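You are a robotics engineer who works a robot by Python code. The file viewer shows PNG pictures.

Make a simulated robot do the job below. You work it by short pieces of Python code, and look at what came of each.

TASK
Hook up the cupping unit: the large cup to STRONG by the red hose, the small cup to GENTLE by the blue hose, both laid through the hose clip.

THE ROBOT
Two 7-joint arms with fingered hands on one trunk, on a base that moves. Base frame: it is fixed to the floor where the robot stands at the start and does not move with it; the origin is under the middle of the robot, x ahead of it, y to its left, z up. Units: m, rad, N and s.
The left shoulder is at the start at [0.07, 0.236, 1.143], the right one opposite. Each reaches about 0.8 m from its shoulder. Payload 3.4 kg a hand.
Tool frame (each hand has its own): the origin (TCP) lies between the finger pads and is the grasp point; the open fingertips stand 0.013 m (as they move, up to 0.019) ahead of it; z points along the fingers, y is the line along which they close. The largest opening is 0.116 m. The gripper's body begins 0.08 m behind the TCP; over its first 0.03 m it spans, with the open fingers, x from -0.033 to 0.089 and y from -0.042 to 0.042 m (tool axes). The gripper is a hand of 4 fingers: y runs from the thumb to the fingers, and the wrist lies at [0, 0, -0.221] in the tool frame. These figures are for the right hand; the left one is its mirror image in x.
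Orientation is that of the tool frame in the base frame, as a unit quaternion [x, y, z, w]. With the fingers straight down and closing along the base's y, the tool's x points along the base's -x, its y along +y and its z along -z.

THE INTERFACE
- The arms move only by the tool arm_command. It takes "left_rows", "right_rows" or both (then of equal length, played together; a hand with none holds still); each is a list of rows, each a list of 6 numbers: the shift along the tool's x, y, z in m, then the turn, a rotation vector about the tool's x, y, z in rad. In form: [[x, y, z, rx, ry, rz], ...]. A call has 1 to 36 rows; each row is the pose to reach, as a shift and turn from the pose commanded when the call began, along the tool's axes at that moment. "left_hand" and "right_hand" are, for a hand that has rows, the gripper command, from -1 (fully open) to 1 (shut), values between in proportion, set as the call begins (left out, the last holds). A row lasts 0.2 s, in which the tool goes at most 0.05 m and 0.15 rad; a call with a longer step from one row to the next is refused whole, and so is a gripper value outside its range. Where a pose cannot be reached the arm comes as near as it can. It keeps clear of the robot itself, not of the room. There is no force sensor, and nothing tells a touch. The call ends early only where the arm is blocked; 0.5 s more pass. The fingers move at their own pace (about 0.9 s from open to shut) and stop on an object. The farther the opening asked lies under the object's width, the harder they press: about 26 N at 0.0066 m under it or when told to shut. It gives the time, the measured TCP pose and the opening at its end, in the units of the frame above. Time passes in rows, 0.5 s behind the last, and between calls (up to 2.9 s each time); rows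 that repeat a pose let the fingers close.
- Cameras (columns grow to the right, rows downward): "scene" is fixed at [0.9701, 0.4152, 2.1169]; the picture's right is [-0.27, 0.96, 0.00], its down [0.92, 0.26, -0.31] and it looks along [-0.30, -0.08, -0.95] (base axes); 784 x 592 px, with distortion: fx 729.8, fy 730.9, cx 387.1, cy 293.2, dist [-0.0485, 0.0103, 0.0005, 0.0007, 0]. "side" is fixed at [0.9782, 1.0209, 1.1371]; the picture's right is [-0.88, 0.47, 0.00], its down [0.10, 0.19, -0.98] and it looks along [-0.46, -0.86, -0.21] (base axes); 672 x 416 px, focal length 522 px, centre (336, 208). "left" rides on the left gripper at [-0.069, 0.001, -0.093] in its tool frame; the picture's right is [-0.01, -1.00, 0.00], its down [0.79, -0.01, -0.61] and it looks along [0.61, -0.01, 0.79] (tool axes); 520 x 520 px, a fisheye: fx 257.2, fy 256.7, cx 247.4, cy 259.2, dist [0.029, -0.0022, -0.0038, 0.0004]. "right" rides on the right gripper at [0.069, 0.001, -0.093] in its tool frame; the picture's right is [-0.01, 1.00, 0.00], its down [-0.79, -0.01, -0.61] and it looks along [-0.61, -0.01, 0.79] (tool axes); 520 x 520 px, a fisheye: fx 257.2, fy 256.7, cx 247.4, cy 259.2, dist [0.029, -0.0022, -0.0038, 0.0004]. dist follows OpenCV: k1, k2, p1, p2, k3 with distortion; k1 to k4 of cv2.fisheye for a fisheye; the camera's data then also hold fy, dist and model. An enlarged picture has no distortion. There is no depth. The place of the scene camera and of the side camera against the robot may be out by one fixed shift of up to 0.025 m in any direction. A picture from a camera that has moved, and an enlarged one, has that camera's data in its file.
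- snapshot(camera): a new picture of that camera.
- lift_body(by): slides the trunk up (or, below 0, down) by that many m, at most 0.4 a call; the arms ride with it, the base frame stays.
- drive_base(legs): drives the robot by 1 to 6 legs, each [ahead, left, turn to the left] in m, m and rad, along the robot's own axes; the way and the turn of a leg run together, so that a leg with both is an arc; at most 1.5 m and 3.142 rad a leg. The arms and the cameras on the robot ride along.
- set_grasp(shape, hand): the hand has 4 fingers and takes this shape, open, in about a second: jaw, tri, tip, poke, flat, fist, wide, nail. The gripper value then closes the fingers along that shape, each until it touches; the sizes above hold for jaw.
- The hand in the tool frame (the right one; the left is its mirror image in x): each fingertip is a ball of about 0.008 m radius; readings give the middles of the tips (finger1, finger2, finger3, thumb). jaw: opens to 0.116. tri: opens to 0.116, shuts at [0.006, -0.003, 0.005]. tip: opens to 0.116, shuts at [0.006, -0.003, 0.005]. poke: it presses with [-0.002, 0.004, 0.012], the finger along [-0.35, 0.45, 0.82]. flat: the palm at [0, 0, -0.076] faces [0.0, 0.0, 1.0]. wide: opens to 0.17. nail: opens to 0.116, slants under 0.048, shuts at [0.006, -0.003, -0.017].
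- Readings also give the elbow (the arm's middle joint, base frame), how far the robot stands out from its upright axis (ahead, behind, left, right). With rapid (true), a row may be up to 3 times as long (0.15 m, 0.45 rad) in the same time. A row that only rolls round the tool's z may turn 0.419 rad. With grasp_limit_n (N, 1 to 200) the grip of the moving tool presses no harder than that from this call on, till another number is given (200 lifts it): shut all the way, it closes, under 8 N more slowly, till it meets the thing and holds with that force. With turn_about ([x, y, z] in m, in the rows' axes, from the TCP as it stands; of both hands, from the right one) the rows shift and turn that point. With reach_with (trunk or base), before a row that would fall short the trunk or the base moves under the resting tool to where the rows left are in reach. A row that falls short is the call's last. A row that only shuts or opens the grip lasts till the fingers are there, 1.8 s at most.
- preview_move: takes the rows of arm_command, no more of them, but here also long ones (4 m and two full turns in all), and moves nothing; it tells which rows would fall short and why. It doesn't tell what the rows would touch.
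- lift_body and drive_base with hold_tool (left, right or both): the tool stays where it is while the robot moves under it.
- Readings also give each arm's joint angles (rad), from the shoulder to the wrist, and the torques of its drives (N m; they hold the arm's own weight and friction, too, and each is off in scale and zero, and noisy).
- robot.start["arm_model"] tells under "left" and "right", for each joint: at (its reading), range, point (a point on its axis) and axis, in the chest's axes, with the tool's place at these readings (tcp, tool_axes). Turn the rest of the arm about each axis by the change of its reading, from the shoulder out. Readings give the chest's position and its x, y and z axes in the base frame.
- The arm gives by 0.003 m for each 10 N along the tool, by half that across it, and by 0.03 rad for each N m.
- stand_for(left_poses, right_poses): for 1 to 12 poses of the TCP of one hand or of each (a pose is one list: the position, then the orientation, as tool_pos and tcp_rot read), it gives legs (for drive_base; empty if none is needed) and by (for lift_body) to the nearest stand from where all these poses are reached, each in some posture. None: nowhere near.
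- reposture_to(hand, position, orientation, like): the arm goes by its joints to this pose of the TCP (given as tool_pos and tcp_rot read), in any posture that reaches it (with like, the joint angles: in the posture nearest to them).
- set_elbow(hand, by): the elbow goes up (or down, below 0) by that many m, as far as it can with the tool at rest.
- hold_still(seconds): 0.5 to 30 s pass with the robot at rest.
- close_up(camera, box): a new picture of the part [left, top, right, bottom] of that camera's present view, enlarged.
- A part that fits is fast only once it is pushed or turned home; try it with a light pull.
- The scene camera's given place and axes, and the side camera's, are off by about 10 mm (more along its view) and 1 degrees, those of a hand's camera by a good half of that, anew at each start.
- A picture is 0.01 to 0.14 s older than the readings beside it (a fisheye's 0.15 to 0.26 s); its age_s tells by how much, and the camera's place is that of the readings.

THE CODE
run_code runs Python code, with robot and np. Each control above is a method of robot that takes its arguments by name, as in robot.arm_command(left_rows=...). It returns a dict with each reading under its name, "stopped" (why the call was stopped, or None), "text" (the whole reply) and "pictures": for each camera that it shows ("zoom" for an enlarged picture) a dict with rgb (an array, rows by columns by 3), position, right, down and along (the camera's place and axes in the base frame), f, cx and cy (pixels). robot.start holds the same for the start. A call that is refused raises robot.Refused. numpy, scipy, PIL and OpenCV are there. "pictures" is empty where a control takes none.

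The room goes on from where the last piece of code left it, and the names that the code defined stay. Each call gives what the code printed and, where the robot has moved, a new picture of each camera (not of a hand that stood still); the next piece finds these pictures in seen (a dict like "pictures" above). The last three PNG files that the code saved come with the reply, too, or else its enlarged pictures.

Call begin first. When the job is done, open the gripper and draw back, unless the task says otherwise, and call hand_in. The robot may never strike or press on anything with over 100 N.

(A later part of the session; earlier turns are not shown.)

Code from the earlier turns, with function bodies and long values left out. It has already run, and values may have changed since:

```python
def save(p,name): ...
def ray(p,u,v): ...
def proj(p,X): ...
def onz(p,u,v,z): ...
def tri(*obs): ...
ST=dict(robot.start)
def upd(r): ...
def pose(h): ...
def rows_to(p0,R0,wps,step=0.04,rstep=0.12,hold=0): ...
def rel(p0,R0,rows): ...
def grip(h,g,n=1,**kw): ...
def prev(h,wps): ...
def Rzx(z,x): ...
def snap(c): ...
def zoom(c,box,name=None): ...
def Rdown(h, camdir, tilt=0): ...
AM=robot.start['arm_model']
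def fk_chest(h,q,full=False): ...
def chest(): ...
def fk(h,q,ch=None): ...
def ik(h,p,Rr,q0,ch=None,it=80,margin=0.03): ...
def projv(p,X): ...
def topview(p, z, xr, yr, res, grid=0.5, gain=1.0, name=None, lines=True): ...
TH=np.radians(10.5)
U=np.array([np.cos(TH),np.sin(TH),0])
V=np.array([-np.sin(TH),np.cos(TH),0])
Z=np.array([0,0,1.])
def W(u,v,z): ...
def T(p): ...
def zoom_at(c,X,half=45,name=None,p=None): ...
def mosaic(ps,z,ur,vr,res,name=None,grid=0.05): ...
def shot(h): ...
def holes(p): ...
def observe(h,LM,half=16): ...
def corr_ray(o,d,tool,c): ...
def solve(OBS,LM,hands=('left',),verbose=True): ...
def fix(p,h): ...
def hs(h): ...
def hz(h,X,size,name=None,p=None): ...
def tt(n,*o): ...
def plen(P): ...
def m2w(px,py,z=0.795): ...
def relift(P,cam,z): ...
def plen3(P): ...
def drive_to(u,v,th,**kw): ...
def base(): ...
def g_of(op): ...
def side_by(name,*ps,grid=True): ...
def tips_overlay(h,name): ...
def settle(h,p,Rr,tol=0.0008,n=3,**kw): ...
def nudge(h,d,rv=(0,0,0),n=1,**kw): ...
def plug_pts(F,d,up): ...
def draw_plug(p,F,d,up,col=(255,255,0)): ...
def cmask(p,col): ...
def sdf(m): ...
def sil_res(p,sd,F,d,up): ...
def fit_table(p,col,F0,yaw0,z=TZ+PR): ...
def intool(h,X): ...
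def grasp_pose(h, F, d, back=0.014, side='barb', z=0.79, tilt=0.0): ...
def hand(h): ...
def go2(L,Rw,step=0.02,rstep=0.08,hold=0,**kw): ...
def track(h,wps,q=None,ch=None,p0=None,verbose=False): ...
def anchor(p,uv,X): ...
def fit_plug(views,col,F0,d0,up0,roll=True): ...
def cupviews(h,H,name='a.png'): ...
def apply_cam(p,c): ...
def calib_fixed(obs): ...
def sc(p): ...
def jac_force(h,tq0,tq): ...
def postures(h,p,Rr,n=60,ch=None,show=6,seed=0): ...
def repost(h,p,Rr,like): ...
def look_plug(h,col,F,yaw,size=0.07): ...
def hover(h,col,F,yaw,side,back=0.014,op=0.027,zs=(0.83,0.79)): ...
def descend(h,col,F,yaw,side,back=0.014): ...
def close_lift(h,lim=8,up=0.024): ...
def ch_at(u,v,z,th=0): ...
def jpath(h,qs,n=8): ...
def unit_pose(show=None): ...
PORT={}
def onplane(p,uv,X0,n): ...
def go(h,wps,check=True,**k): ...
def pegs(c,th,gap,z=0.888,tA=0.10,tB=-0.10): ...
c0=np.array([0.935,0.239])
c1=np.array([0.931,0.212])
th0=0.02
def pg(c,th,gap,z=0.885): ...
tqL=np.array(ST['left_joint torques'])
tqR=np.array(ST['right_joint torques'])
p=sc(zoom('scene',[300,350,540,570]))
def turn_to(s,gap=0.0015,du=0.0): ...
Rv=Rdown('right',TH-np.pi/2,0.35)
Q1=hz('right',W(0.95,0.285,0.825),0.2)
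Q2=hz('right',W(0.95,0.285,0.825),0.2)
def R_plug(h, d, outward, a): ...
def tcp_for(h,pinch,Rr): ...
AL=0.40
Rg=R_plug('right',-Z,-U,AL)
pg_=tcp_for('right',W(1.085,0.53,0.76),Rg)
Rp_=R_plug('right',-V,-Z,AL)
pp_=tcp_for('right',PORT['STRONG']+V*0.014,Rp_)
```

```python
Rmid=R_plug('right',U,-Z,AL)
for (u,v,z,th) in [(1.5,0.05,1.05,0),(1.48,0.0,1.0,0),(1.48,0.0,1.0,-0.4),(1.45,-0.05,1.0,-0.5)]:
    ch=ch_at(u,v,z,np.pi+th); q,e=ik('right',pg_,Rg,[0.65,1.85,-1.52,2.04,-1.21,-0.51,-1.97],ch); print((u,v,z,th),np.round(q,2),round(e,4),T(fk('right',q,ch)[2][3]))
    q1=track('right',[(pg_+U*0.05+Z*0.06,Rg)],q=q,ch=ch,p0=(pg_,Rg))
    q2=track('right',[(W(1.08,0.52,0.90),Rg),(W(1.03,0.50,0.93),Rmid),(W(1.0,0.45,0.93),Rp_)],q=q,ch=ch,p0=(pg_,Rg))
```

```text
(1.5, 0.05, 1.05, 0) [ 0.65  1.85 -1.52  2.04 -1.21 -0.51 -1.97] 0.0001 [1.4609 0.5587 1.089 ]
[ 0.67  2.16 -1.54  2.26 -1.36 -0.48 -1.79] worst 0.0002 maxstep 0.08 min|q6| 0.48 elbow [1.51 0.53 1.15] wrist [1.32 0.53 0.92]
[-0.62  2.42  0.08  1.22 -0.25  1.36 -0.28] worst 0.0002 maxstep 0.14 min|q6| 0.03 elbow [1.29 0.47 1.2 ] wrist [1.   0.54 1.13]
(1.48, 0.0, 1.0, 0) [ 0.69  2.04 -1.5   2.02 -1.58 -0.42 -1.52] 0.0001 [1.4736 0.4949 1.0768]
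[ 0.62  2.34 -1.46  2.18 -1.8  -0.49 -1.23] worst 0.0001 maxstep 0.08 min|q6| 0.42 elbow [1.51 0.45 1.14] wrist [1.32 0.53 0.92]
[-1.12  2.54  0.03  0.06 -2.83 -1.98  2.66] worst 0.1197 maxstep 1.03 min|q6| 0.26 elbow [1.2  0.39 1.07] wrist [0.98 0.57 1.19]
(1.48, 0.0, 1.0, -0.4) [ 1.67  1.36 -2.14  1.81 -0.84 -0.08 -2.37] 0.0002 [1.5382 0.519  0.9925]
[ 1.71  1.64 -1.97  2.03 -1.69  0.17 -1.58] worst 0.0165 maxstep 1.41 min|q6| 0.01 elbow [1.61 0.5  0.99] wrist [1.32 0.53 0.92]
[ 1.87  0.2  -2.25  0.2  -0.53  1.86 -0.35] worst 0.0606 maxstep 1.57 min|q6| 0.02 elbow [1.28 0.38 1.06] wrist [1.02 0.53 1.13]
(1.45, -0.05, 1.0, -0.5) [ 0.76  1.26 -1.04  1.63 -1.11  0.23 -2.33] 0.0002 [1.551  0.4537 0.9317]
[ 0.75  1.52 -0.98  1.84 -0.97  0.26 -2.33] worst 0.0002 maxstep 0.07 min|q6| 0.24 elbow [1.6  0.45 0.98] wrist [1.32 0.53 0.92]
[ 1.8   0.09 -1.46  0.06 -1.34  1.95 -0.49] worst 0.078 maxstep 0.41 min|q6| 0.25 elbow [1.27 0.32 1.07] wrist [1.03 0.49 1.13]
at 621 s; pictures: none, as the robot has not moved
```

```python
import inspect
r=robot.hold_still(seconds=0.5)
print(r['text'])
for c in ['scene','side','left','right']:
    pass
```

```text
t: 621.5
left_tool_pos: [1.0001, 0.2697, 0.9595]
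left_tcp_rot: [0.639, 0.769, 0.0, -0.001]
left_opening: 0.0044
left_shape: jaw
left_fingertips: [[-0.0191, 0.0102, 0.0046], [0.0189, 0.0108, 0.0042], [0.0184, -0.0101, 0.0047], [-0.0179, -0.01, 0.0052]]
left_joint angles: [2.262, 0.843, -2.032, 2.347, -1.194, 1.33, 1.356]
left_joint torques: [12.32, -1.06, 4.34, -2.87, 0.15, 0.0, 0.0]
left_elbow: [1.1457, 0.0079, 1.2439]
right_tool_pos: [0.8944, 0.57, 0.9289]
right_tcp_rot: [0.743, 0.661, -0.078, 0.069]
right_opening: 0.116
right_shape: jaw
right_fingertips: [[0.0199, 0.0656, 0.0049], [-0.0194, 0.0657, 0.0056], [-0.0187, -0.0653, 0.0044], [0.0197, -0.0658, 0.0042]]
right_joint angles: [1.789, 1.173, -1.723, 2.29, 1.7, -1.347, -1.737]
right_joint torques: [8.92, -1.47, 5.63, -1.25, 0.06, 0.11, -0.1]
right_elbow: [1.0115, 0.8986, 1.151]
trunk travel left (down, up): [-0.63, 0.31]
robot x, y, heading: [1.2977, 0.4616, -2.957]
stands out: [0.457, 0.263, 0.494, 0.541]
chest position: [1.2941, 0.4658, 1.1247]
chest axes: [[-0.9835, -0.1811, -0.0021], [0.1811, -0.9835, 0.0003], [-0.0021, -0.0001, 1.0]]
at 621 s; pictures: scene, side
```

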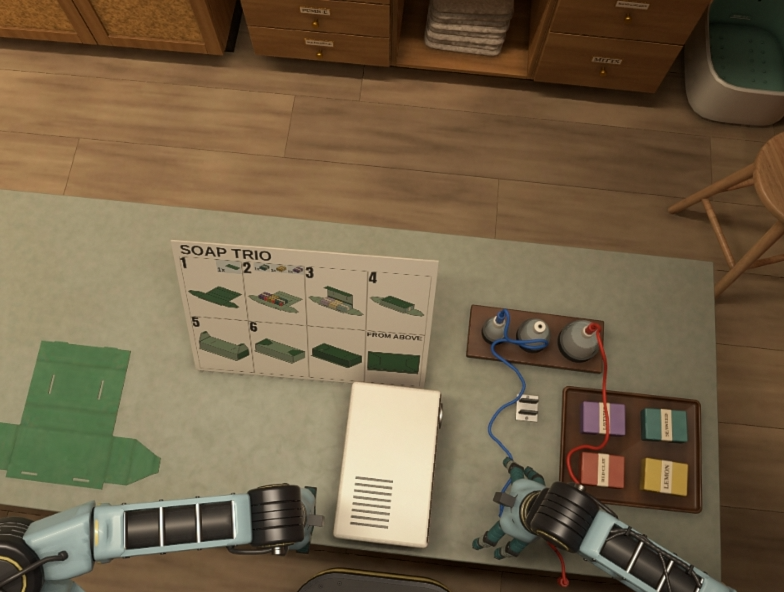

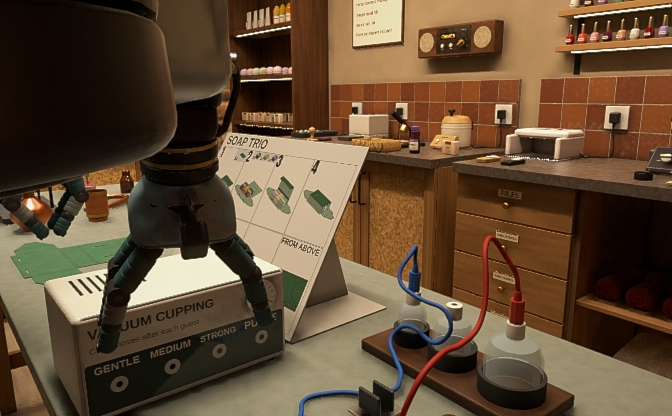

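```python
from PIL import Image
ps=robot.start['pictures']
print(ps.keys())
Image.fromarray(ps['scene']['rgb']).resize((1176,888)).save('s0.png')
Image.fromarray(ps['side']['rgb']).resize((1344,832)).save('s1.png')
print(robot.start['text'][:1500])
```

```text
dict_keys(['scene', 'right', 'left', 'side'])
t: 0.0
left_tool_pos: [0.3826, 0.4518, 1.1357]
left_tcp_rot: [0.0, 1.0, -0.001, 0.0]
left_opening: 0.116
left_shape: jaw
left_fingertips: [[-0.0181, 0.0657, 0.0052], [0.0189, 0.0659, 0.0049], [0.0189, -0.0658, 0.0054], [-0.0191, -0.0658, 0.0052]]
left_joint angles: [0.068, 2.025, 0.246, 1.651, -1.079, 1.82, -1.386]
left_joint torques: [8.82, 8.89, 5.2, -3.26, 0.17, -0.02, 0.02]
left_elbow: [0.0915, 0.4775, 1.2696]
right_tool_pos: [0.3428, 0.064, 1.1153]
right_tcp_rot: [0.0, 1.0, -0.002, -0.001]
right_opening: 0.1158
right_shape: jaw
right_fingertips: [[0.0191, 0.0661, 0.0051], [-0.0188, 0.0659, 0.0052], [-0.0186, -0.0664, 0.0049], [0.0183, -0.0654, 0.0046]]
right_joint angles: [1.747, 0.005, -1.122, 1.583, 1.77, -2.011, 0.093]
right_joint torques: [11.83, 0.92, 5.84, -1.24, 0.07, -0.04, -0.1]
right_elbow: [0.3363, -0.2134, 1.2017]
trunk travel left (down, up): [-0.65, 0.29]
robot x, y, heading: [0.002, -0.0016, -0.004]
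stands out: [0.478, 0.263, 0.548, 0.297]
chest position: [0.0018, 0.0009, 1.1436]
chest axes: [[1.0, 0.0, -0.0022], [0.0, 1.0, -0.0018], [0.0022, 0.0018, 1.0]]
at 621 s; pictures: s0.png, s1.png
```

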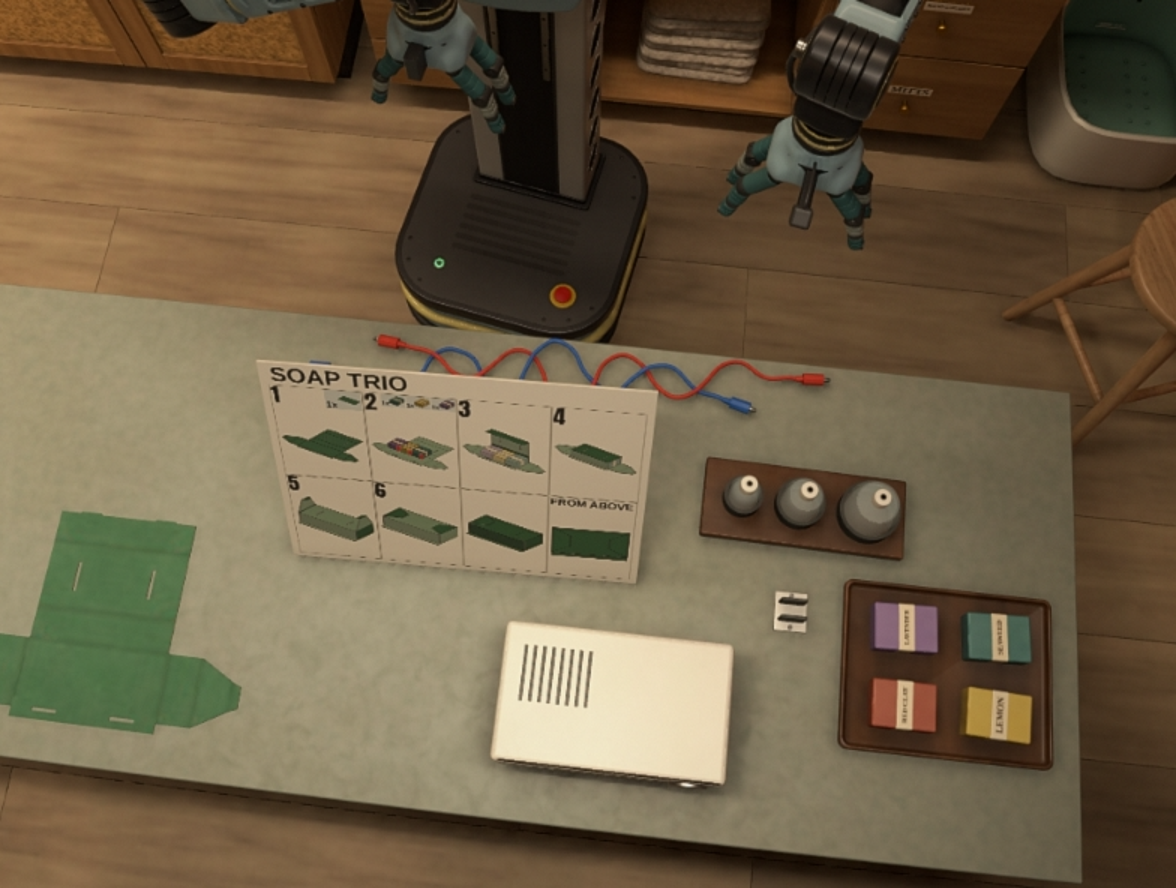

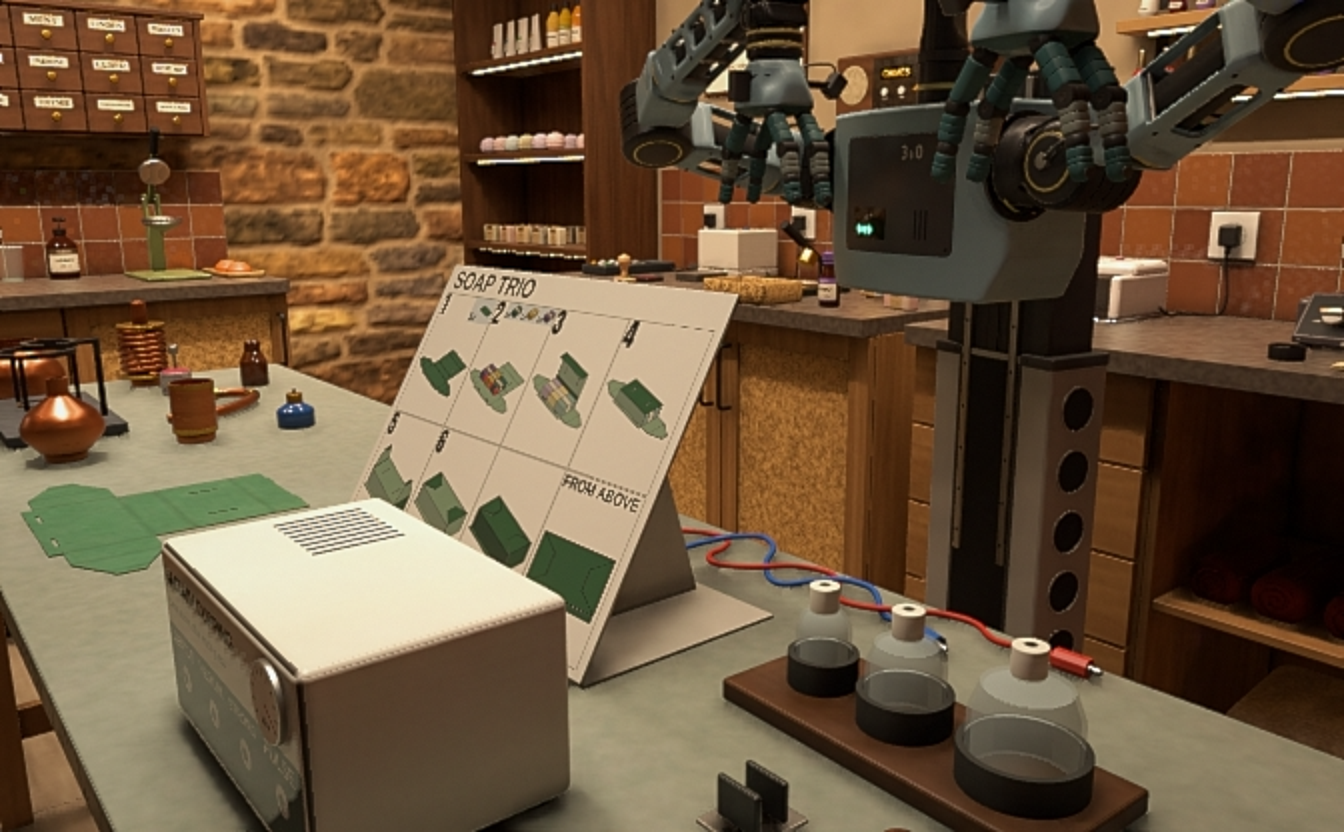

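```python
rg=np.array(AM['right']['range']); print(rg)
print(AL,T(pg_),T(pp_),Rg.as_matrix().round(2),Rp_.as_matrix().round(2))
def trk(h,wps,q,ch,P0):
    rg=np.array(AM[h]['range']); q=np.array(q,float); worst=0;mj=0;m6=9;mm=9
    for p,Rr in rows_to(*P0,wps,0.03,0.12):
        qn,e=ik(h,p,Rr,q,ch,it=25); worst=max(worst,e); mj=max(mj,np.abs(qn-q).max()); q=qn; m6=min(m6,abs(q[5])); mm=min(mm,np.minimum(q-rg[:,0],rg[:,1]-q).min())
        if worst>0.01: break
    return q,worst,mj,m6,mm
import time,io,contextlib
t0=time.time(); res=[]
Pl=W(1.10,0.50,0.90)
for (bu,bv,bth) in [(1.40,0.2,0),(1.5,0.2,0),(1.40,0.05,0),(1.5,0.05,0),(1.42,0.1,-0.5),(1.45,0.3,-0.5),(1.45,0.5,0.5),(1.45,0.6,0),(1.45,0.8,0.6)]:
  for cz in [1.0,1.15,1.3]:
    ch=ch_at(bu,bv,cz,np.pi+bth)
    with contextlib.redirect_stdout(io.StringIO()):
        ps_=postures('right',pg_,Rg,n=14,ch=ch)
    for m,q,el in ps_[:4]:
        if m<0.1: continue
        qe,w,mj,m6,mm=trk('right',[(Pl,Rg),(pp_+0.05*V+0.04*Z,Rp_),(pp_,Rp_)],q,ch,(pg_,Rg))
        res.append((w,bu,bv,bth,cz,m,q,el,qe,mj,m6,mm))
print(time.time()-t0)
for r_ in sorted(res,key=lambda a:(a[0]>1e-3,-a[-1]))[:25]:
    w,bu,bv,bth,cz,m,q,el,qe,mj,m6,mm=r_
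    print(round(w,4),(bu,bv,bth,cz),'m',round(m,2),q.round(2),'el',el.round(2),'->',qe.round(2),'mj',round(mj,2),'m6',round(m6,2),'mm',round(mm,2))
```

```text
[[-1.1519  2.9671]
 [-0.4014  2.5656]
 [-2.5656  2.5656]
 [ 0.0349  2.5133]
 [-2.8623  2.8623]
 [-2.0071  2.0071]
 [-3.002   3.002 ]]
0.4 [1.0615 0.53   0.7707] [0.9035 0.3145 0.8013] [[-0.38 -0.18 -0.91]
 [-0.07  0.98 -0.17]
 [ 0.92  0.   -0.39]] [[-0.17  0.98  0.07]
 [ 0.91  0.18 -0.38]
 [-0.39  0.   -0.92]]
22.83906650543213
0.0002 (1.5, 0.05, 0, 1.15) m 0.41 [-0.65  0.61  0.38  1.75 -1.46  0.23 -2.59] el [1.54 0.45 0.96] -> [ 0.91  0.2   0.05  0.73 -2.66  1.72 -0.14] mj 0.27 m6 0.14 mm 0.13
0.0002 (1.45, 0.5, 0.5, 1.3) m 0.47 [ 0.01  0.5  -1.34  1.47 -0.98 -1.52 -2.53] el [1.22 0.76 1.05] -> [ 0.55 -0.06 -0.13  0.85  0.36 -1.18 -2.59] mj 0.15 m6 1.18 mm 0.11
0.0002 (1.5, 0.05, 0, 1.0) m 0.37 [-0.42  0.3   0.79  2.15 -2.06  0.93 -2.11] el [1.52 0.39 0.76] -> [ 1.13  0.46 -0.45  0.94 -2.07  1.89  0.2 ] mj 0.21 m6 0.98 mm 0.03
0.0002 (1.4, 0.2, 0, 1.3) m 0.49 [-0.66  0.48 -0.18  1.53  0.82  0.41  1.21] el [1.46 0.56 1.09] -> [ 0.45 -0.37  0.47  1.1  -0.13 -1.51  2.88] mj 0.31 m6 0.11 mm 0.03
0.0002 (1.4, 0.05, 0, 1.3) m 0.35 [ 0.48 -0.05  2.08  1.2   0.61 -1.55 -0.65] el [1.22 0.3  1.05] -> [ 1.41 -0.09  2.53  1.01 -1.72 -0.99  2.14] mj 0.26 m6 0.74 mm 0.03
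0.0002 (1.4, 0.2, 0, 1.3) m 0.75 [-0.41  0.87 -0.78  1.53 -1.62 -0.78 -2.21] el [1.39 0.63 1.12] -> [ 0.45  0.2  -0.46  1.1   0.76 -1.34 -2.9 ] mj 0.19 m6 0.81 mm 0.03
0.0002 (1.45, 0.5, 0.5, 1.3) m 0.32 [-0.44  0.21 -0.64  1.47 -1.51 -1.09 -2.68] el [1.34 0.76 1.05] -> [ 0.55 -0.15  0.05  0.85  0.2  -1.2  -2.68] mj 0.27 m6 1.11 mm 0.03
0.0283 (1.42, 0.1, -0.5, 1.3) m 0.48 [ 0.03  0.4  -0.41  1.08 -0.65  0.34  2.52] el [1.49 0.44 1.04] -> [ 1.09 -0.26 -0.7   0.1   0.9  -1.18  2.78] mj 0.4 m6 0.04 mm 0.06
0.0281 (1.42, 0.1, -0.5, 1.3) m 1.03 [ 0.26  0.63 -1.02  1.08  0.67  0.34  1.66] el [1.48 0.5  1.08] -> [ 1.07 -0.3   0.22  0.11 -0.01 -1.2   2.74] mj 0.4 m6 0.04 mm 0.05
0.0111 (1.5, 0.2, 0, 1.3) m 0.78 [-0.38  0.4  -0.16  1.38  0.74  0.22  1.24] el [1.5  0.54 1.05] -> [ 1.01 -0.07  0.64  0.2  -0.2  -1.21  2.93] mj 0.44 m6 0.04 mm 0.03
0.0241 (1.5, 0.05, 0, 1.3) m 0.43 [ 0.67  0.02  2.13  1.02  0.42 -1.34 -0.71] el [1.28 0.32 1.08] -> [ 1.2   0.2   2.39  0.2  -1.85 -1.21  2.61] mj 0.46 m6 0.61 mm 0.03
0.0281 (1.42, 0.1, -0.5, 1.3) m 0.43 [-0.01  0.03  0.19  1.08  1.59 -0.64 -0.3 ] el [1.46 0.36 1.03] -> [ 1.07 -0.3   0.24  0.11 -0.03 -1.2   2.74] mj 0.4 m6 0.6 mm 0.03
0.022 (1.45, 0.6, 0, 1.0) m 0.25 [-0.14 -0.15 -1.13  2.01 -1.16 -1.33  2.44] el [1.41 0.77 0.73] -> [ 0.43 -0.37 -1.25  1.97 -0.8  -1.98  2.56] mj 0.34 m6 1.38 mm 0.03
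0.022 (1.45, 0.6, 0, 1.0) m 0.25 [-0.14 -0.15 -1.13  2.01  1.98  1.33 -0.7 ] el [1.41 0.77 0.73] -> [ 0.43 -0.37 -1.25  1.97  2.35  1.98 -0.58] mj 0.34 m6 1.38 mm 0.03
0.0318 (1.4, 0.2, 0, 1.15) m 0.31 [ 0.45  1.48 -1.81  2.2  -1.12 -1.13 -2.38] el [1.32 0.71 1.1 ] -> [ 0.45  1.71 -1.85  2.48 -1.23 -1.17 -2.42] mj 0.11 m6 1.14 mm 0.03
0.0318 (1.4, 0.2, 0, 1.15) m 0.31 [-0.58  1.44 -0.74  2.2  -1.16 -1.04 -2.43] el [1.34 0.71 1.09] -> [-0.64  1.76 -0.81  2.48 -1.17 -1.32 -2.36] mj 0.11 m6 1.12 mm 0.03
0.0319 (1.4, 0.2, 0, 1.15) m 0.31 [-0.08  1.48 -1.26  2.2   2.    1.09  0.74] el [1.33 0.71 1.1 ] -> [-0.1   1.71 -1.32  2.48  1.94  1.23  0.74] mj 0.11 m6 1.13 mm 0.03
0.0319 (1.4, 0.2, 0, 1.15) m 0.23 [-0.93 -0.05  0.34  2.2   1.35 -0.33  0.37] el [1.53 0.43 0.96] -> [-1.12 -0.17  0.4   2.48  1.43 -0.42  0.33] mj 0.2 m6 0.37 mm 0.03
0.021 (1.4, 0.2, 0, 1.3) m 0.98 [ 0.    1.   -1.37  1.53  1.79  1.03  0.96] el [1.33 0.65 1.13] -> [-0.6   0.11 -0.16  2.23  2.83  1.01 -0.59] mj 0.84 m6 1.01 mm 0.03
0.021 (1.4, 0.2, 0, 1.3) m 0.3 [-0.6  -0.1   0.39  1.53  2.12 -0.48 -0.62] el [1.47 0.42 1.06] -> [-0.6   0.11 -0.16  2.23  2.83  1.01 -0.59] mj 0.67 m6 0.15 mm 0.03
0.0233 (1.5, 0.2, 0, 1.15) m 0.46 [ 0.81  1.36 -1.89  2.05 -0.87 -0.95 -2.46] el [1.38 0.7  1.08] -> [ 0.92  1.66 -1.84  2.48 -0.71 -0.92 -2.71] mj 0.11 m6 0.92 mm 0.03
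0.0234 (1.5, 0.2, 0, 1.15) m 0.46 [ 0.07  1.34 -1.09  2.05  2.25  0.84  0.56] el [1.41 0.7  1.06] -> [ 0.11  1.68 -1.05  2.48  2.43  0.97  0.5 ] mj 0.11 m6 0.88 mm 0.03
0.0233 (1.5, 0.2, 0, 1.15) m 0.46 [ 0.27  1.36 -1.3   2.05 -0.89 -0.87 -2.54] el [1.4  0.7  1.07] -> [ 0.32  1.67 -1.26  2.48 -0.71 -0.96 -2.66] mj 0.11 m6 0.9 mm 0.03
0.0234 (1.5, 0.2, 0, 1.15) m 0.31 [-0.53 -0.09  0.35  2.05  0.84 -0.49  0.74] el [1.55 0.42 0.9 ] -> [-0.62 -0.25  0.38  2.48  0.66 -0.77  0.91] mj 0.11 m6 0.56 mm 0.03
0.02 (1.5, 0.2, 0, 1.3) m 1.0 [ 0.17  0.91 -1.29  1.38  1.86  0.8   0.92] el [1.39 0.64 1.11] -> [-0.32  0.54 -0.36  2.04  2.83  0.93 -0.29] mj 0.65 m6 0.83 mm 0.03
at 621 s; pictures: none, as the robot has not moved
```

```python
PIN={'right':np.array([-0.019,0,-0.0175]),'left':np.array([0.019,0,-0.0175])}
def ikpos(h,X,qref,ch,it=40):
    c,C=ch; q=np.array(qref,float); Xt=C.T@(X-c)
    for _ in range(it):
        pp,A,pts,axs=fk_chest(h,q,True); pn=pp+A@PIN[h]; e=Xt-pn
        J=np.cross(axs,pn-pts).T; Jp=J.T@np.linalg.inv(J@J.T+1e-5*np.eye(3))
        q=q+Jp@e+0.3*(np.eye(7)-Jp@J)@(qref-q)
    return q
ch=ch_at(1.40,0.2,1.28,np.pi)
qa,e=ik('right',pg_,Rg,[0,1.0,-1.37,1.53,-1.35,-1.03,-2.18],ch); print(qa.round(2),e)
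qb,e=ik('right',pp_+0.04*V+0.03*Z,Rp_,[1.3,0.6,-1.6,1.3,1.7,-1.1,-2.2],ch); print(qb.round(2),e)
Xa=pg_+Rg.apply(PIN['right']); Xb=pp_+0.04*V+0.03*Z+Rp_.apply(PIN['right']); print(T(Xa),T(Xb))
from scipy.interpolate import PchipInterpolator as PC
def mkpath(qa,qb,kn,sk,ch,n=16):
    f=PC(sk,np.array(kn)); out=[]
    for s in np.linspace(0,1,n+1):
        q=ikpos('right',f(s),qa+(qb-qa)*s,ch); p,Rr,pts=fk('right',q,ch); out.append((p,Rr,q,pts))
    return out
def tv(d): return np.round([d@U,d@V,d[2]],2)
pth=mkpath(qa,qb,[Xa,W(1.10,0.52,0.86),W(1.04,0.47,0.92),W(0.95,0.40,0.92),Xb],[0,0.2,0.45,0.75,1],ch)
for p,Rr,q,pts in pth: print(np.round(T(p),2),'z',tv(Rr.apply([0,0,1])),'x',tv(Rr.apply([1,0,0])),q.round(2),'wr',np.round(T(pts[5]),2),'el',np.round(T(pts[3]),2))
```

```text
[-0.01  1.07 -1.36  1.63 -1.32 -1.04 -2.22] 6.55909187851969e-05
[ 1.09  0.69 -1.63  1.3   1.68 -0.91 -2.67] 3.051819180902491e-05
[1.085 0.53  0.76 ] [0.9035 0.3438 0.8548]
[1.06 0.53 0.77] z [-0.92 -0.   -0.39] x [-0.39  0.    0.92] [-0.01  1.07 -1.36  1.63 -1.32 -1.04 -2.22] wr [1.27 0.53 0.86] el [1.33 0.66 1.12]
[1.07 0.53 0.81] z [-0.93  0.06 -0.37] x [-0.37  0.08  0.93] [ 0.    1.16 -1.4   1.81 -1.22 -1.15 -2.25] wr [1.28 0.52 0.89] el [1.33 0.68 1.14]
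[1.08 0.53 0.84] z [-0.92  0.12 -0.38] x [-0.36  0.16  0.92] [ 0.04  1.24 -1.44  1.98 -1.11 -1.24 -2.28] wr [1.28 0.5  0.92] el [1.32 0.69 1.16]
[1.08 0.53 0.87] z [-0.88  0.18 -0.43] x [-0.38  0.25  0.89] [ 0.09  1.3  -1.47  2.14 -0.97 -1.3  -2.31] wr [1.27 0.49 0.96] el [1.32 0.69 1.18]
[1.07 0.53 0.88] z [-0.83  0.23 -0.51] x [-0.42  0.35  0.84] [ 0.17  1.35 -1.48  2.27 -0.78 -1.31 -2.34] wr [1.26 0.47 1.  ] el [1.31 0.7  1.19]
[1.06 0.52 0.9 ] z [-0.77  0.23 -0.59] x [-0.44  0.46  0.77] [ 0.29  1.39 -1.47  2.38 -0.54 -1.3  -2.37] wr [1.23 0.46 1.03] el [1.31 0.7  1.21]
[1.04 0.5  0.91] z [-0.71  0.21 -0.67] x [-0.47  0.57  0.68] [ 0.41  1.39 -1.43  2.43 -0.28 -1.26 -2.4 ] wr [1.2  0.46 1.06] el [1.3  0.7  1.21]
[1.02 0.49 0.92] z [-0.64  0.17 -0.75] x [-0.49  0.66  0.57] [ 0.54  1.37 -1.4   2.42 -0.01 -1.22 -2.43] wr [1.17 0.45 1.08] el [1.29 0.7  1.21]
[1.01 0.48 0.91] z [-0.55  0.12 -0.82] x [-0.5   0.75  0.44] [ 0.65  1.32 -1.38  2.36  0.26 -1.18 -2.47] wr [1.13 0.45 1.1 ] el [1.27 0.7  1.21]
[0.99 0.46 0.91] z [-0.45  0.06 -0.89] x [-0.48  0.82  0.3 ] [ 0.76  1.25 -1.37  2.26  0.52 -1.17 -2.5 ] wr [1.09 0.45 1.11] el [1.25 0.69 1.2 ]
[0.97 0.45 0.91] z [-0.35  0.01 -0.94] x [-0.44  0.88  0.17] [ 0.86  1.16 -1.37  2.14  0.76 -1.17 -2.53] wr [1.05 0.44 1.11] el [1.23 0.68 1.2 ]
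[0.95 0.43 0.9 ] z [-0.25 -0.06 -0.97] x [-0.39  0.92  0.05] [ 0.94  1.08 -1.39  2.    0.97 -1.17 -2.56] wr [1.01 0.44 1.12] el [1.2  0.67 1.19]
[0.94 0.42 0.9 ] z [-0.16 -0.13 -0.98] x [-0.34  0.94 -0.07] [ 1.01  1.   -1.41  1.86  1.14 -1.15 -2.58] wr [0.98 0.44 1.12] el [1.19 0.65 1.19]
[0.93 0.4  0.89] z [-0.09 -0.2  -0.98] x [-0.27  0.95 -0.17] [ 1.06  0.93 -1.45  1.73  1.29 -1.12 -2.61] wr [0.95 0.44 1.11] el [1.17 0.64 1.19]
[0.92 0.38 0.88] z [-0.04 -0.27 -0.96] x [-0.19  0.95 -0.25] [ 1.08  0.85 -1.51  1.59  1.42 -1.07 -2.63] wr [0.93 0.44 1.09] el [1.15 0.63 1.19]
[0.91 0.37 0.86] z [-0.01 -0.33 -0.94] x [-0.1   0.94 -0.33] [ 1.09  0.77 -1.57  1.44  1.55 -0.99 -2.65] wr [0.91 0.44 1.06] el [1.14 0.61 1.18]
[0.9  0.35 0.83] z [-0.   -0.39 -0.92] x [ 0.    0.92 -0.39] [ 1.09  0.69 -1.63  1.3   1.68 -0.91 -2.67] wr [0.9  0.44 1.04] el [1.13 0.59 1.17]
at 621 s; pictures: none, as the robot has not moved
```

```python
upd(robot.lift_body(by=0.155)); drive_to(1.40,0.2,np.pi)
upd(robot.set_grasp(shape='nail',hand='right'))
print(T(pose('right')[0]),ST['chest position'])
wps=[(p-0.07*Rr.apply([0,0,1]),Rr) for p,Rr,q,pts in pth[:12][::-1]]
q=track('right',wps)
go('right',wps[:6],grip=g_of(0.04))
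print(ST['right_joint angles'],T(ST['right_elbow']))
```

```text
base T [1.3975 0.2007] heading -3.1443 chest z 1.2773 out [0.459, 0.263, 0.493, 0.542]
[1.0235 0.3801 1.0848] [1.3366, 0.455, 1.277]
[ 0.76  0.99 -2.53  1.81 -1.03 -1.58 -2.1 ] worst 0.0562 maxstep 0.22 min|q6| 1.11 elbow [1.23 0.66 1.14] wrist [1.33 0.53 0.88]
Traceback (most recent call last):
  File "code103", line 6, in <module>
    go('right',wps[:6],grip=g_of(0.04))
    ~~^^^^^^^^^^^^^^^^^^^^^^^^^^^^^^^^^
  File "code89", line 7, in go
    if 'every row is in reach' not in t: raise RuntimeError(t.split('\n')[0])
                                         ^^^^^^^^^^^^^^^^^^^^^^^^^^^^^^^^^^^^
RuntimeError: right hand would fall short: row 5, 6, 7 (row 5: joint 4 at its end (1 is at the shoulder); short by 0.027 m and 0.175 rad; the last pose is in reach with the trunk moved by 0.1 m; with reach_with the robot looks for a place from which the rows are in reach)
at 626 s; pictures: scene, right, left, side
```

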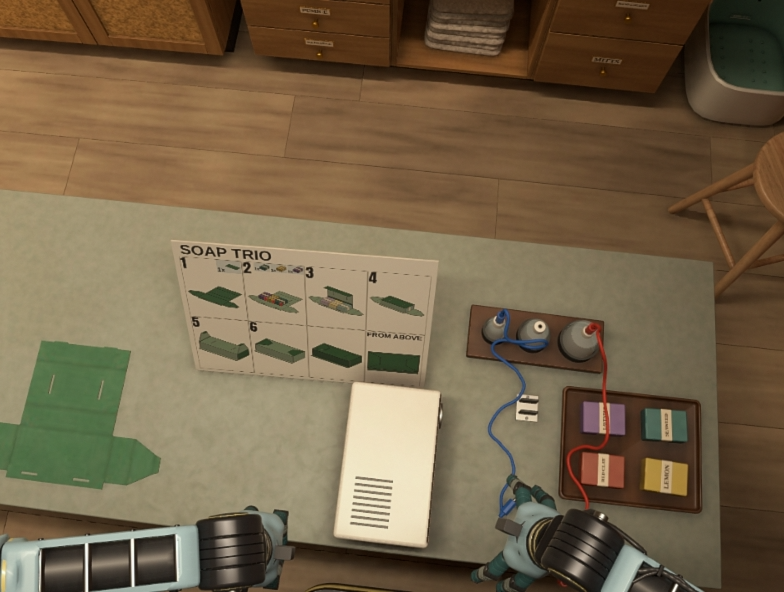

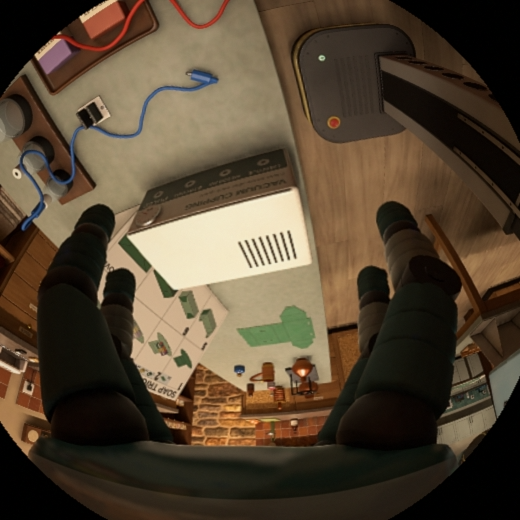

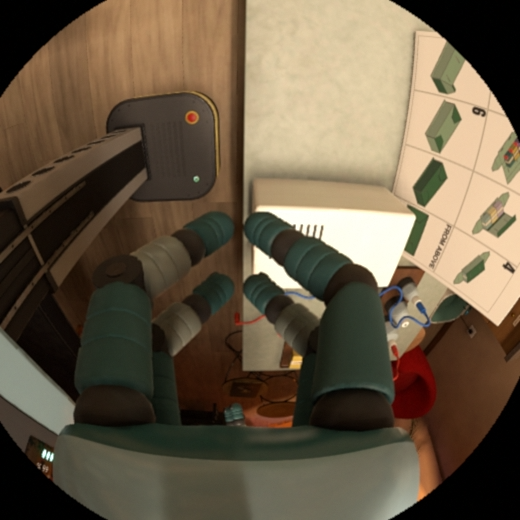

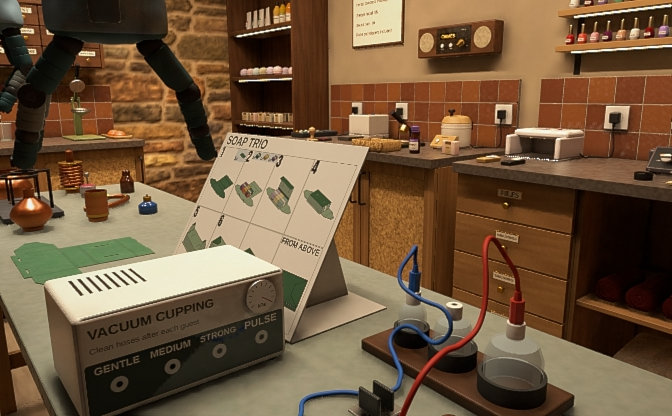

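```python
upd(robot.lift_body(by=0.05))
wps=[]
for i in range(12,-1,-1):
    p,Rr,q,pts=pth[i]; f=min(1,(12-i)/6)
    wps.append((p+0.06*f*U-(0.02*Z if 1<i<8 else 0*Z),Rr))
q=track('right',wps)
p0,R0=pose('right'); rows=rows_to(p0,R0,wps,0.1,0.4); print(len(rows)); print(robot.preview_move(right_rows=rel(p0,R0,rows))['text'])
```

```text
[ 0.61  0.71 -2.54  1.41 -0.86 -1.59 -1.9 ] worst 0.0002 maxstep 0.15 min|q6| 0.82 elbow [1.22 0.61 1.13] wrist [1.33 0.53 0.86]
15
every row is in reach
right fingertips at the last pose, as now bent (base frame): [[0.983, 0.788, 0.789], [0.997, 0.791, 0.754], [1.022, 0.661, 0.754], [1.007, 0.658, 0.788]]
at 628 s; pictures: scene, right, left, side
```

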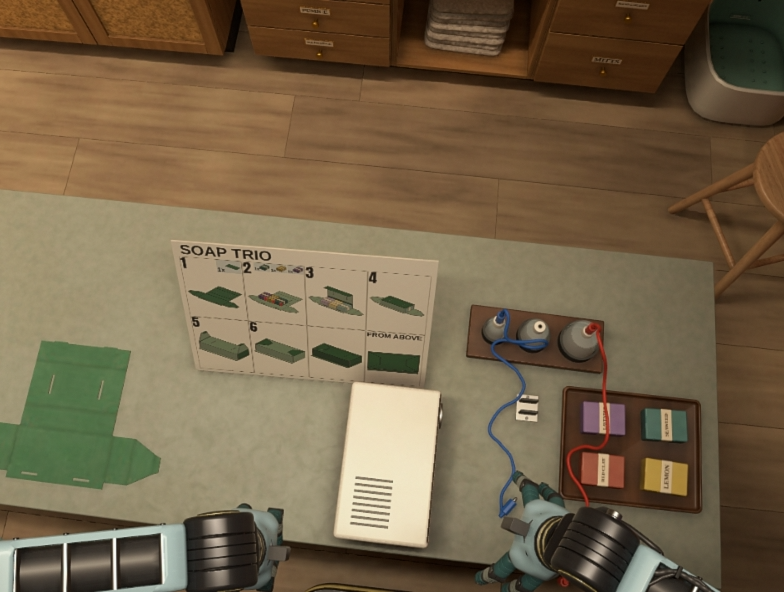

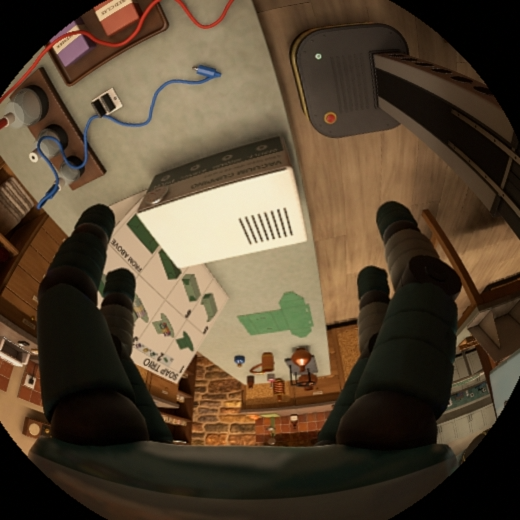

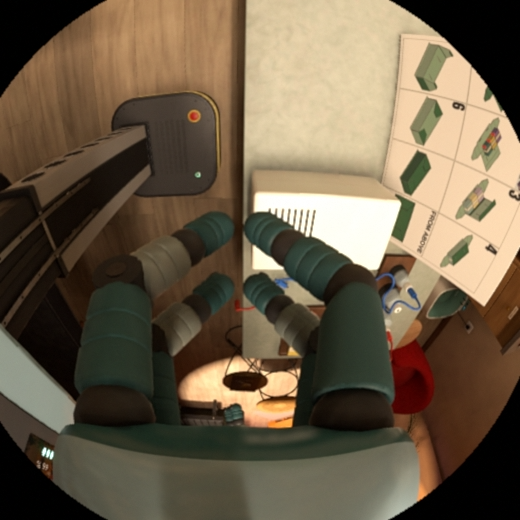

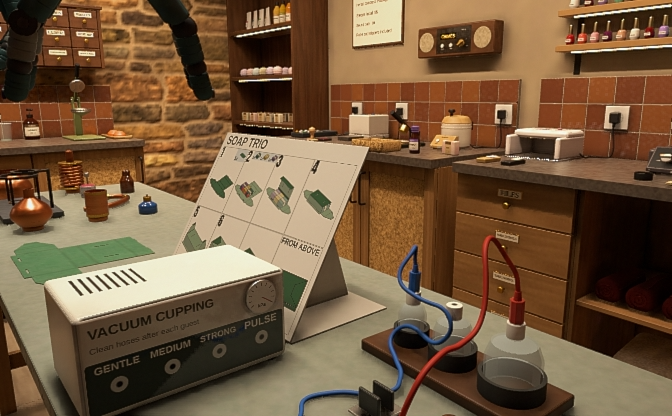

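```python
go('right',wps[:6],grip=g_of(0.04))
print(ST['right_joint angles'],T(ST['right_elbow']))
go('right',wps[6:11])
print(ST['right_joint angles'],T(ST['right_elbow'])); hand('right')
pA=hz('right',W(1.09,0.53,0.76),0.10,'a.png')
```

```text
right at T [1.0747 0.4899 0.8983] err [1.8 1.6 0.8] rot err 0.005 open 0.04 q [0.988, 1.243, -2.189, 2.323, -0.29, -1.265, -2.068]
[0.988, 1.243, -2.189, 2.323, -0.29, -1.265, -2.068] [1.2462 0.6899 1.251 ]
right at T [1.1354 0.5285 0.8222] err [-0.8 -0.9  1.9] rot err 0.005 open 0.04 q [0.417, 0.976, -2.14, 1.695, -1.04, -1.557, -2.032]
[0.417, 0.976, -2.14, 1.695, -1.04, -1.557, -2.032] [1.2744 0.6532 1.1616]
right T [1.1354 0.5285 0.8222] open 0.04 tips [[18.4, 25.8, -15.6], [-19.4, 25.6, -15.5], [-18.8, -26.1, -14.8], [19.8, -26.5, -16.0]] tq [3.55, 5.5, 0.27, 2.27, -0.31, -0.61, -0.1]
at 634 s; pictures: scene, right, side, a.png
```

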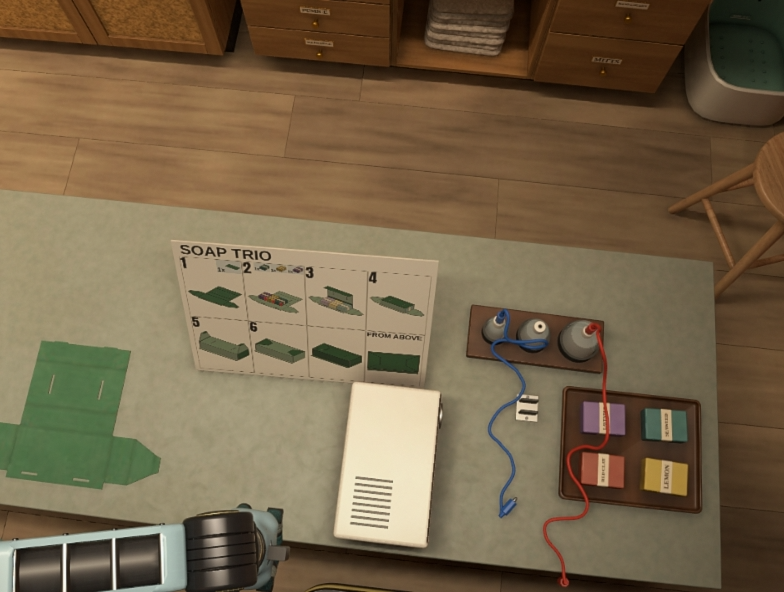

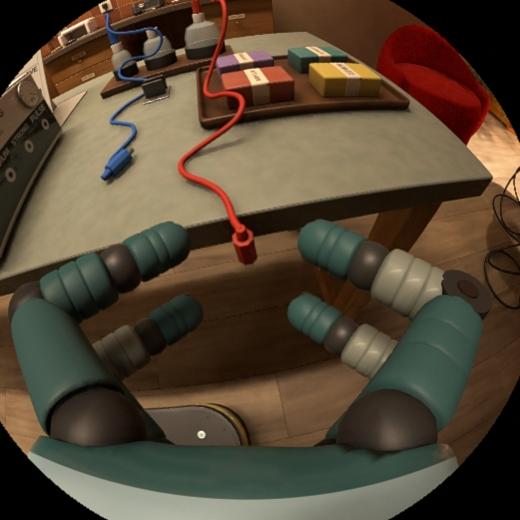

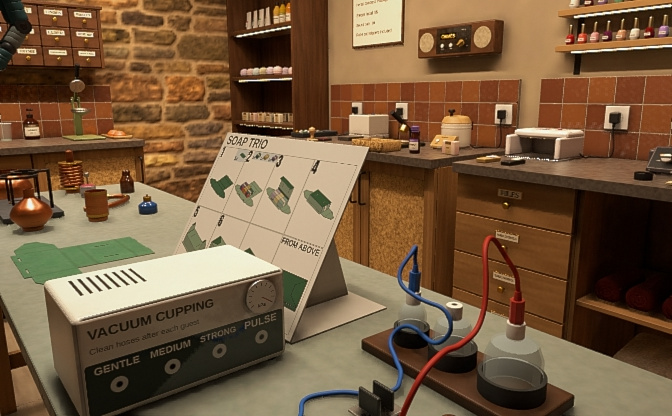

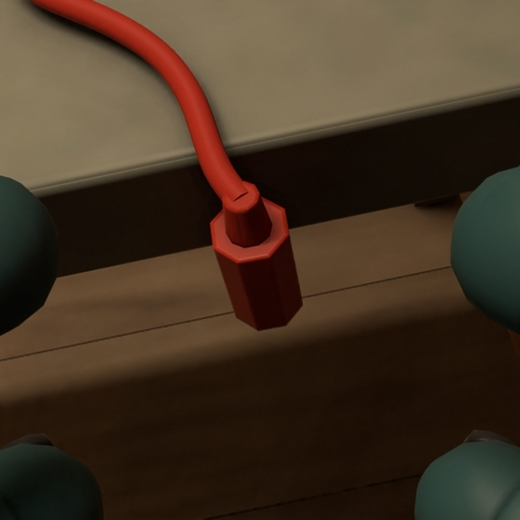

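```python
go('right',[(pg_+0.06*U-0.04*V,Rg)])
pB=hz('right',W(1.09,0.53,0.76),0.09)
go('right',[(pg_+0.06*U+0.03*V,Rg)])
pC=hz('right',W(1.09,0.53,0.76),0.09)
Fr,dr,ur=fit_plug([pA,pB,pC],'red',W(1.088,0.53,0.743),-Z,U)
print(T(Fr),tv(dr),tv(ur))
side_by('a.png',*[draw_plug(p,Fr,dr,ur) for p in (pA,pB,pC)],grid=False)
```

```text
right at T [1.1205 0.4888 0.7693] err [-0.9 -1.2 -1.4] rot err 0.004 open 0.04 q [0.393, 0.787, -2.142, 1.435, -1.054, -1.456, -2.093]
right at T [1.1238 0.5622 0.7718] err [2.3 2.2 1.1] rot err 0.006 open 0.04 q [0.372, 0.918, -2.122, 1.372, -1.154, -1.388, -1.936]
[1.0833 0.5303 0.7478] [-0.29  0.01 -0.96] [ 0.95 -0.11 -0.29]
at 636 s; pictures: scene, right, side, a.png
```

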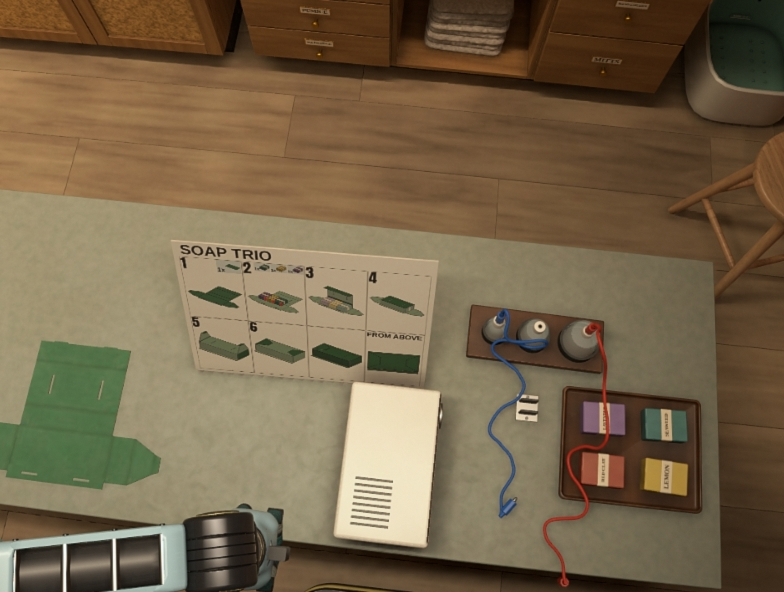

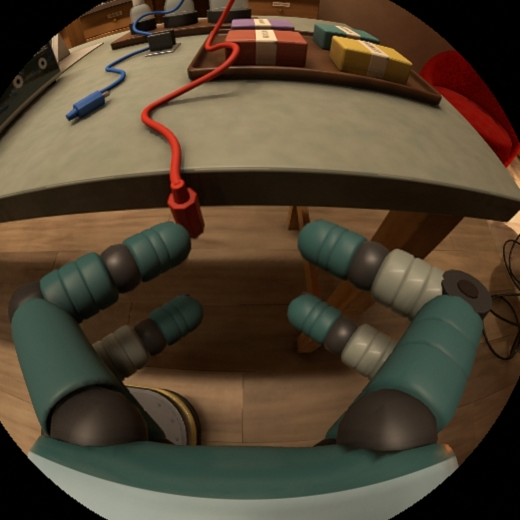

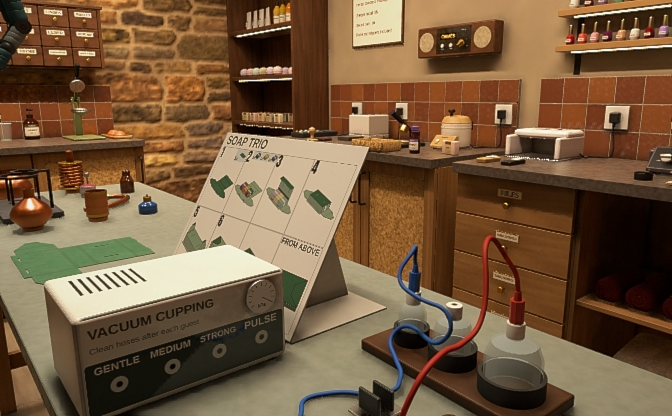

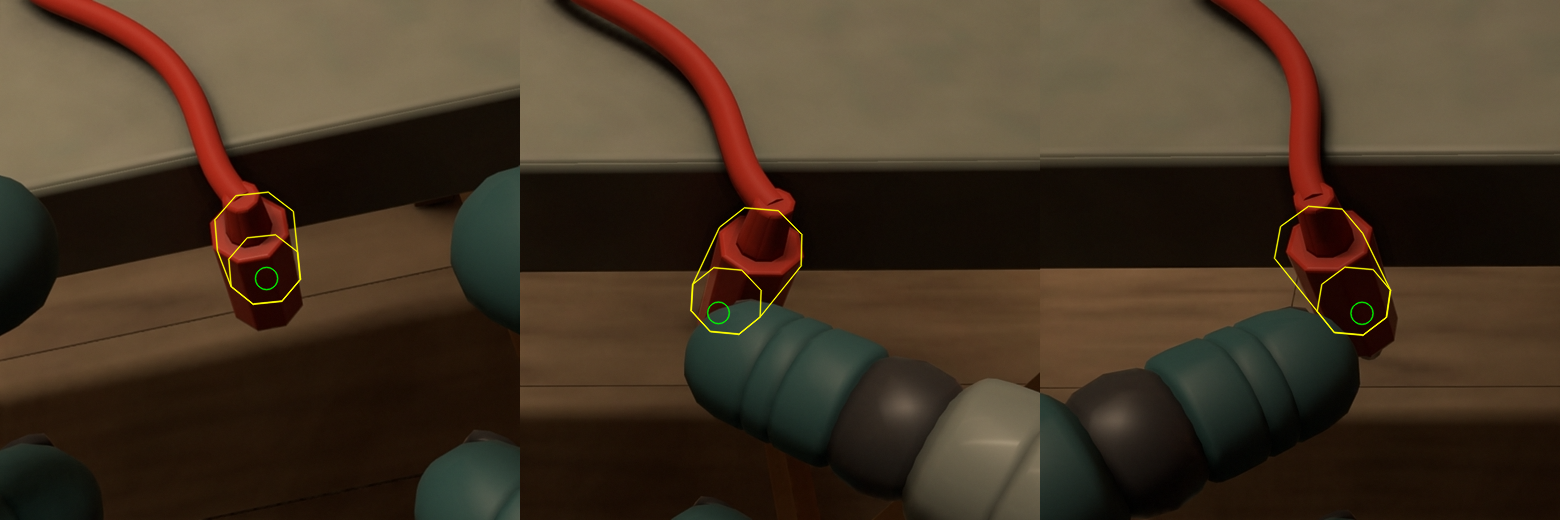

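```python
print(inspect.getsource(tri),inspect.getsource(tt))
tt('back',(pA,249,229),(pB,240,243),(pC,288,239))
tt('relief',(pA,242,197),(pB,255,203),(pC,274,196))
for p,uv in ((pA,(400,117)),(pB,(100,165)),(pB,(450,162)),(pC,(100,160))): print(T(onz(p,*uv,0.78)))
```

```text
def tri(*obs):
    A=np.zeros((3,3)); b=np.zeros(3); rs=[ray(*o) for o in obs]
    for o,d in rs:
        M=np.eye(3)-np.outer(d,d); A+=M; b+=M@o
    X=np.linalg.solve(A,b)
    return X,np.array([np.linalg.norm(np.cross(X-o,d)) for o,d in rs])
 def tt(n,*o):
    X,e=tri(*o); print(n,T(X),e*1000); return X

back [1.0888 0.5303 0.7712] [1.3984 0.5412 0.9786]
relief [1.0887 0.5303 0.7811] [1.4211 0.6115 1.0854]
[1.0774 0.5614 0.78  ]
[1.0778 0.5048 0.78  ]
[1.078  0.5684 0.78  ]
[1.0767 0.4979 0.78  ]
at 636 s; pictures: none, as the robot has not moved
```

```python
Fr=W(1.0888,0.5303,0.7452)
pgr=tcp_for('right',W(1.0895,0.5303,0.761),Rg)
go('right',[(pgr+0.03*U,Rg)],grip=g_of(0.03))
tq0=np.array(ST['right_joint torques'])
go('right',[(pgr+0.004*U,Rg)],step=0.008)
hand('right'); print('front in tool',intool('right',Fr+0.016*Z)*1000)
pD=hz('right',Fr+0.016*Z,0.09)
side_by('a.png',pD,draw_plug(pD,Fr,-Z,U),grid=False)
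```

```text
right at T [1.0922 0.5265 0.7717] err [-3.8 -3.8  0. ] rot err 0.004 open 0.0281 q [0.41, 0.867, -2.079, 1.405, -1.112, -1.349, -2.03]
right at T [1.0712 0.5322 0.7713] err [ 1.2  1.9 -0.4] rot err 0.006 open 0.0297 q [0.447, 0.876, -2.065, 1.393, -1.103, -1.288, -2.023]
right T [1.0712 0.5322 0.7713] open 0.0297 tips [[18.5, 23.6, -17.3], [-19.0, 22.9, -17.2], [-19.4, -23.0, -16.5], [19.0, -22.7, -17.0]] tq [4.83, 5.43, 0.95, 1.12, -0.21, -0.69, -0.1]
front in tool [-16.2034  -1.9646 -12.1718]
at 638 s; pictures: scene, right, side, a.png
```

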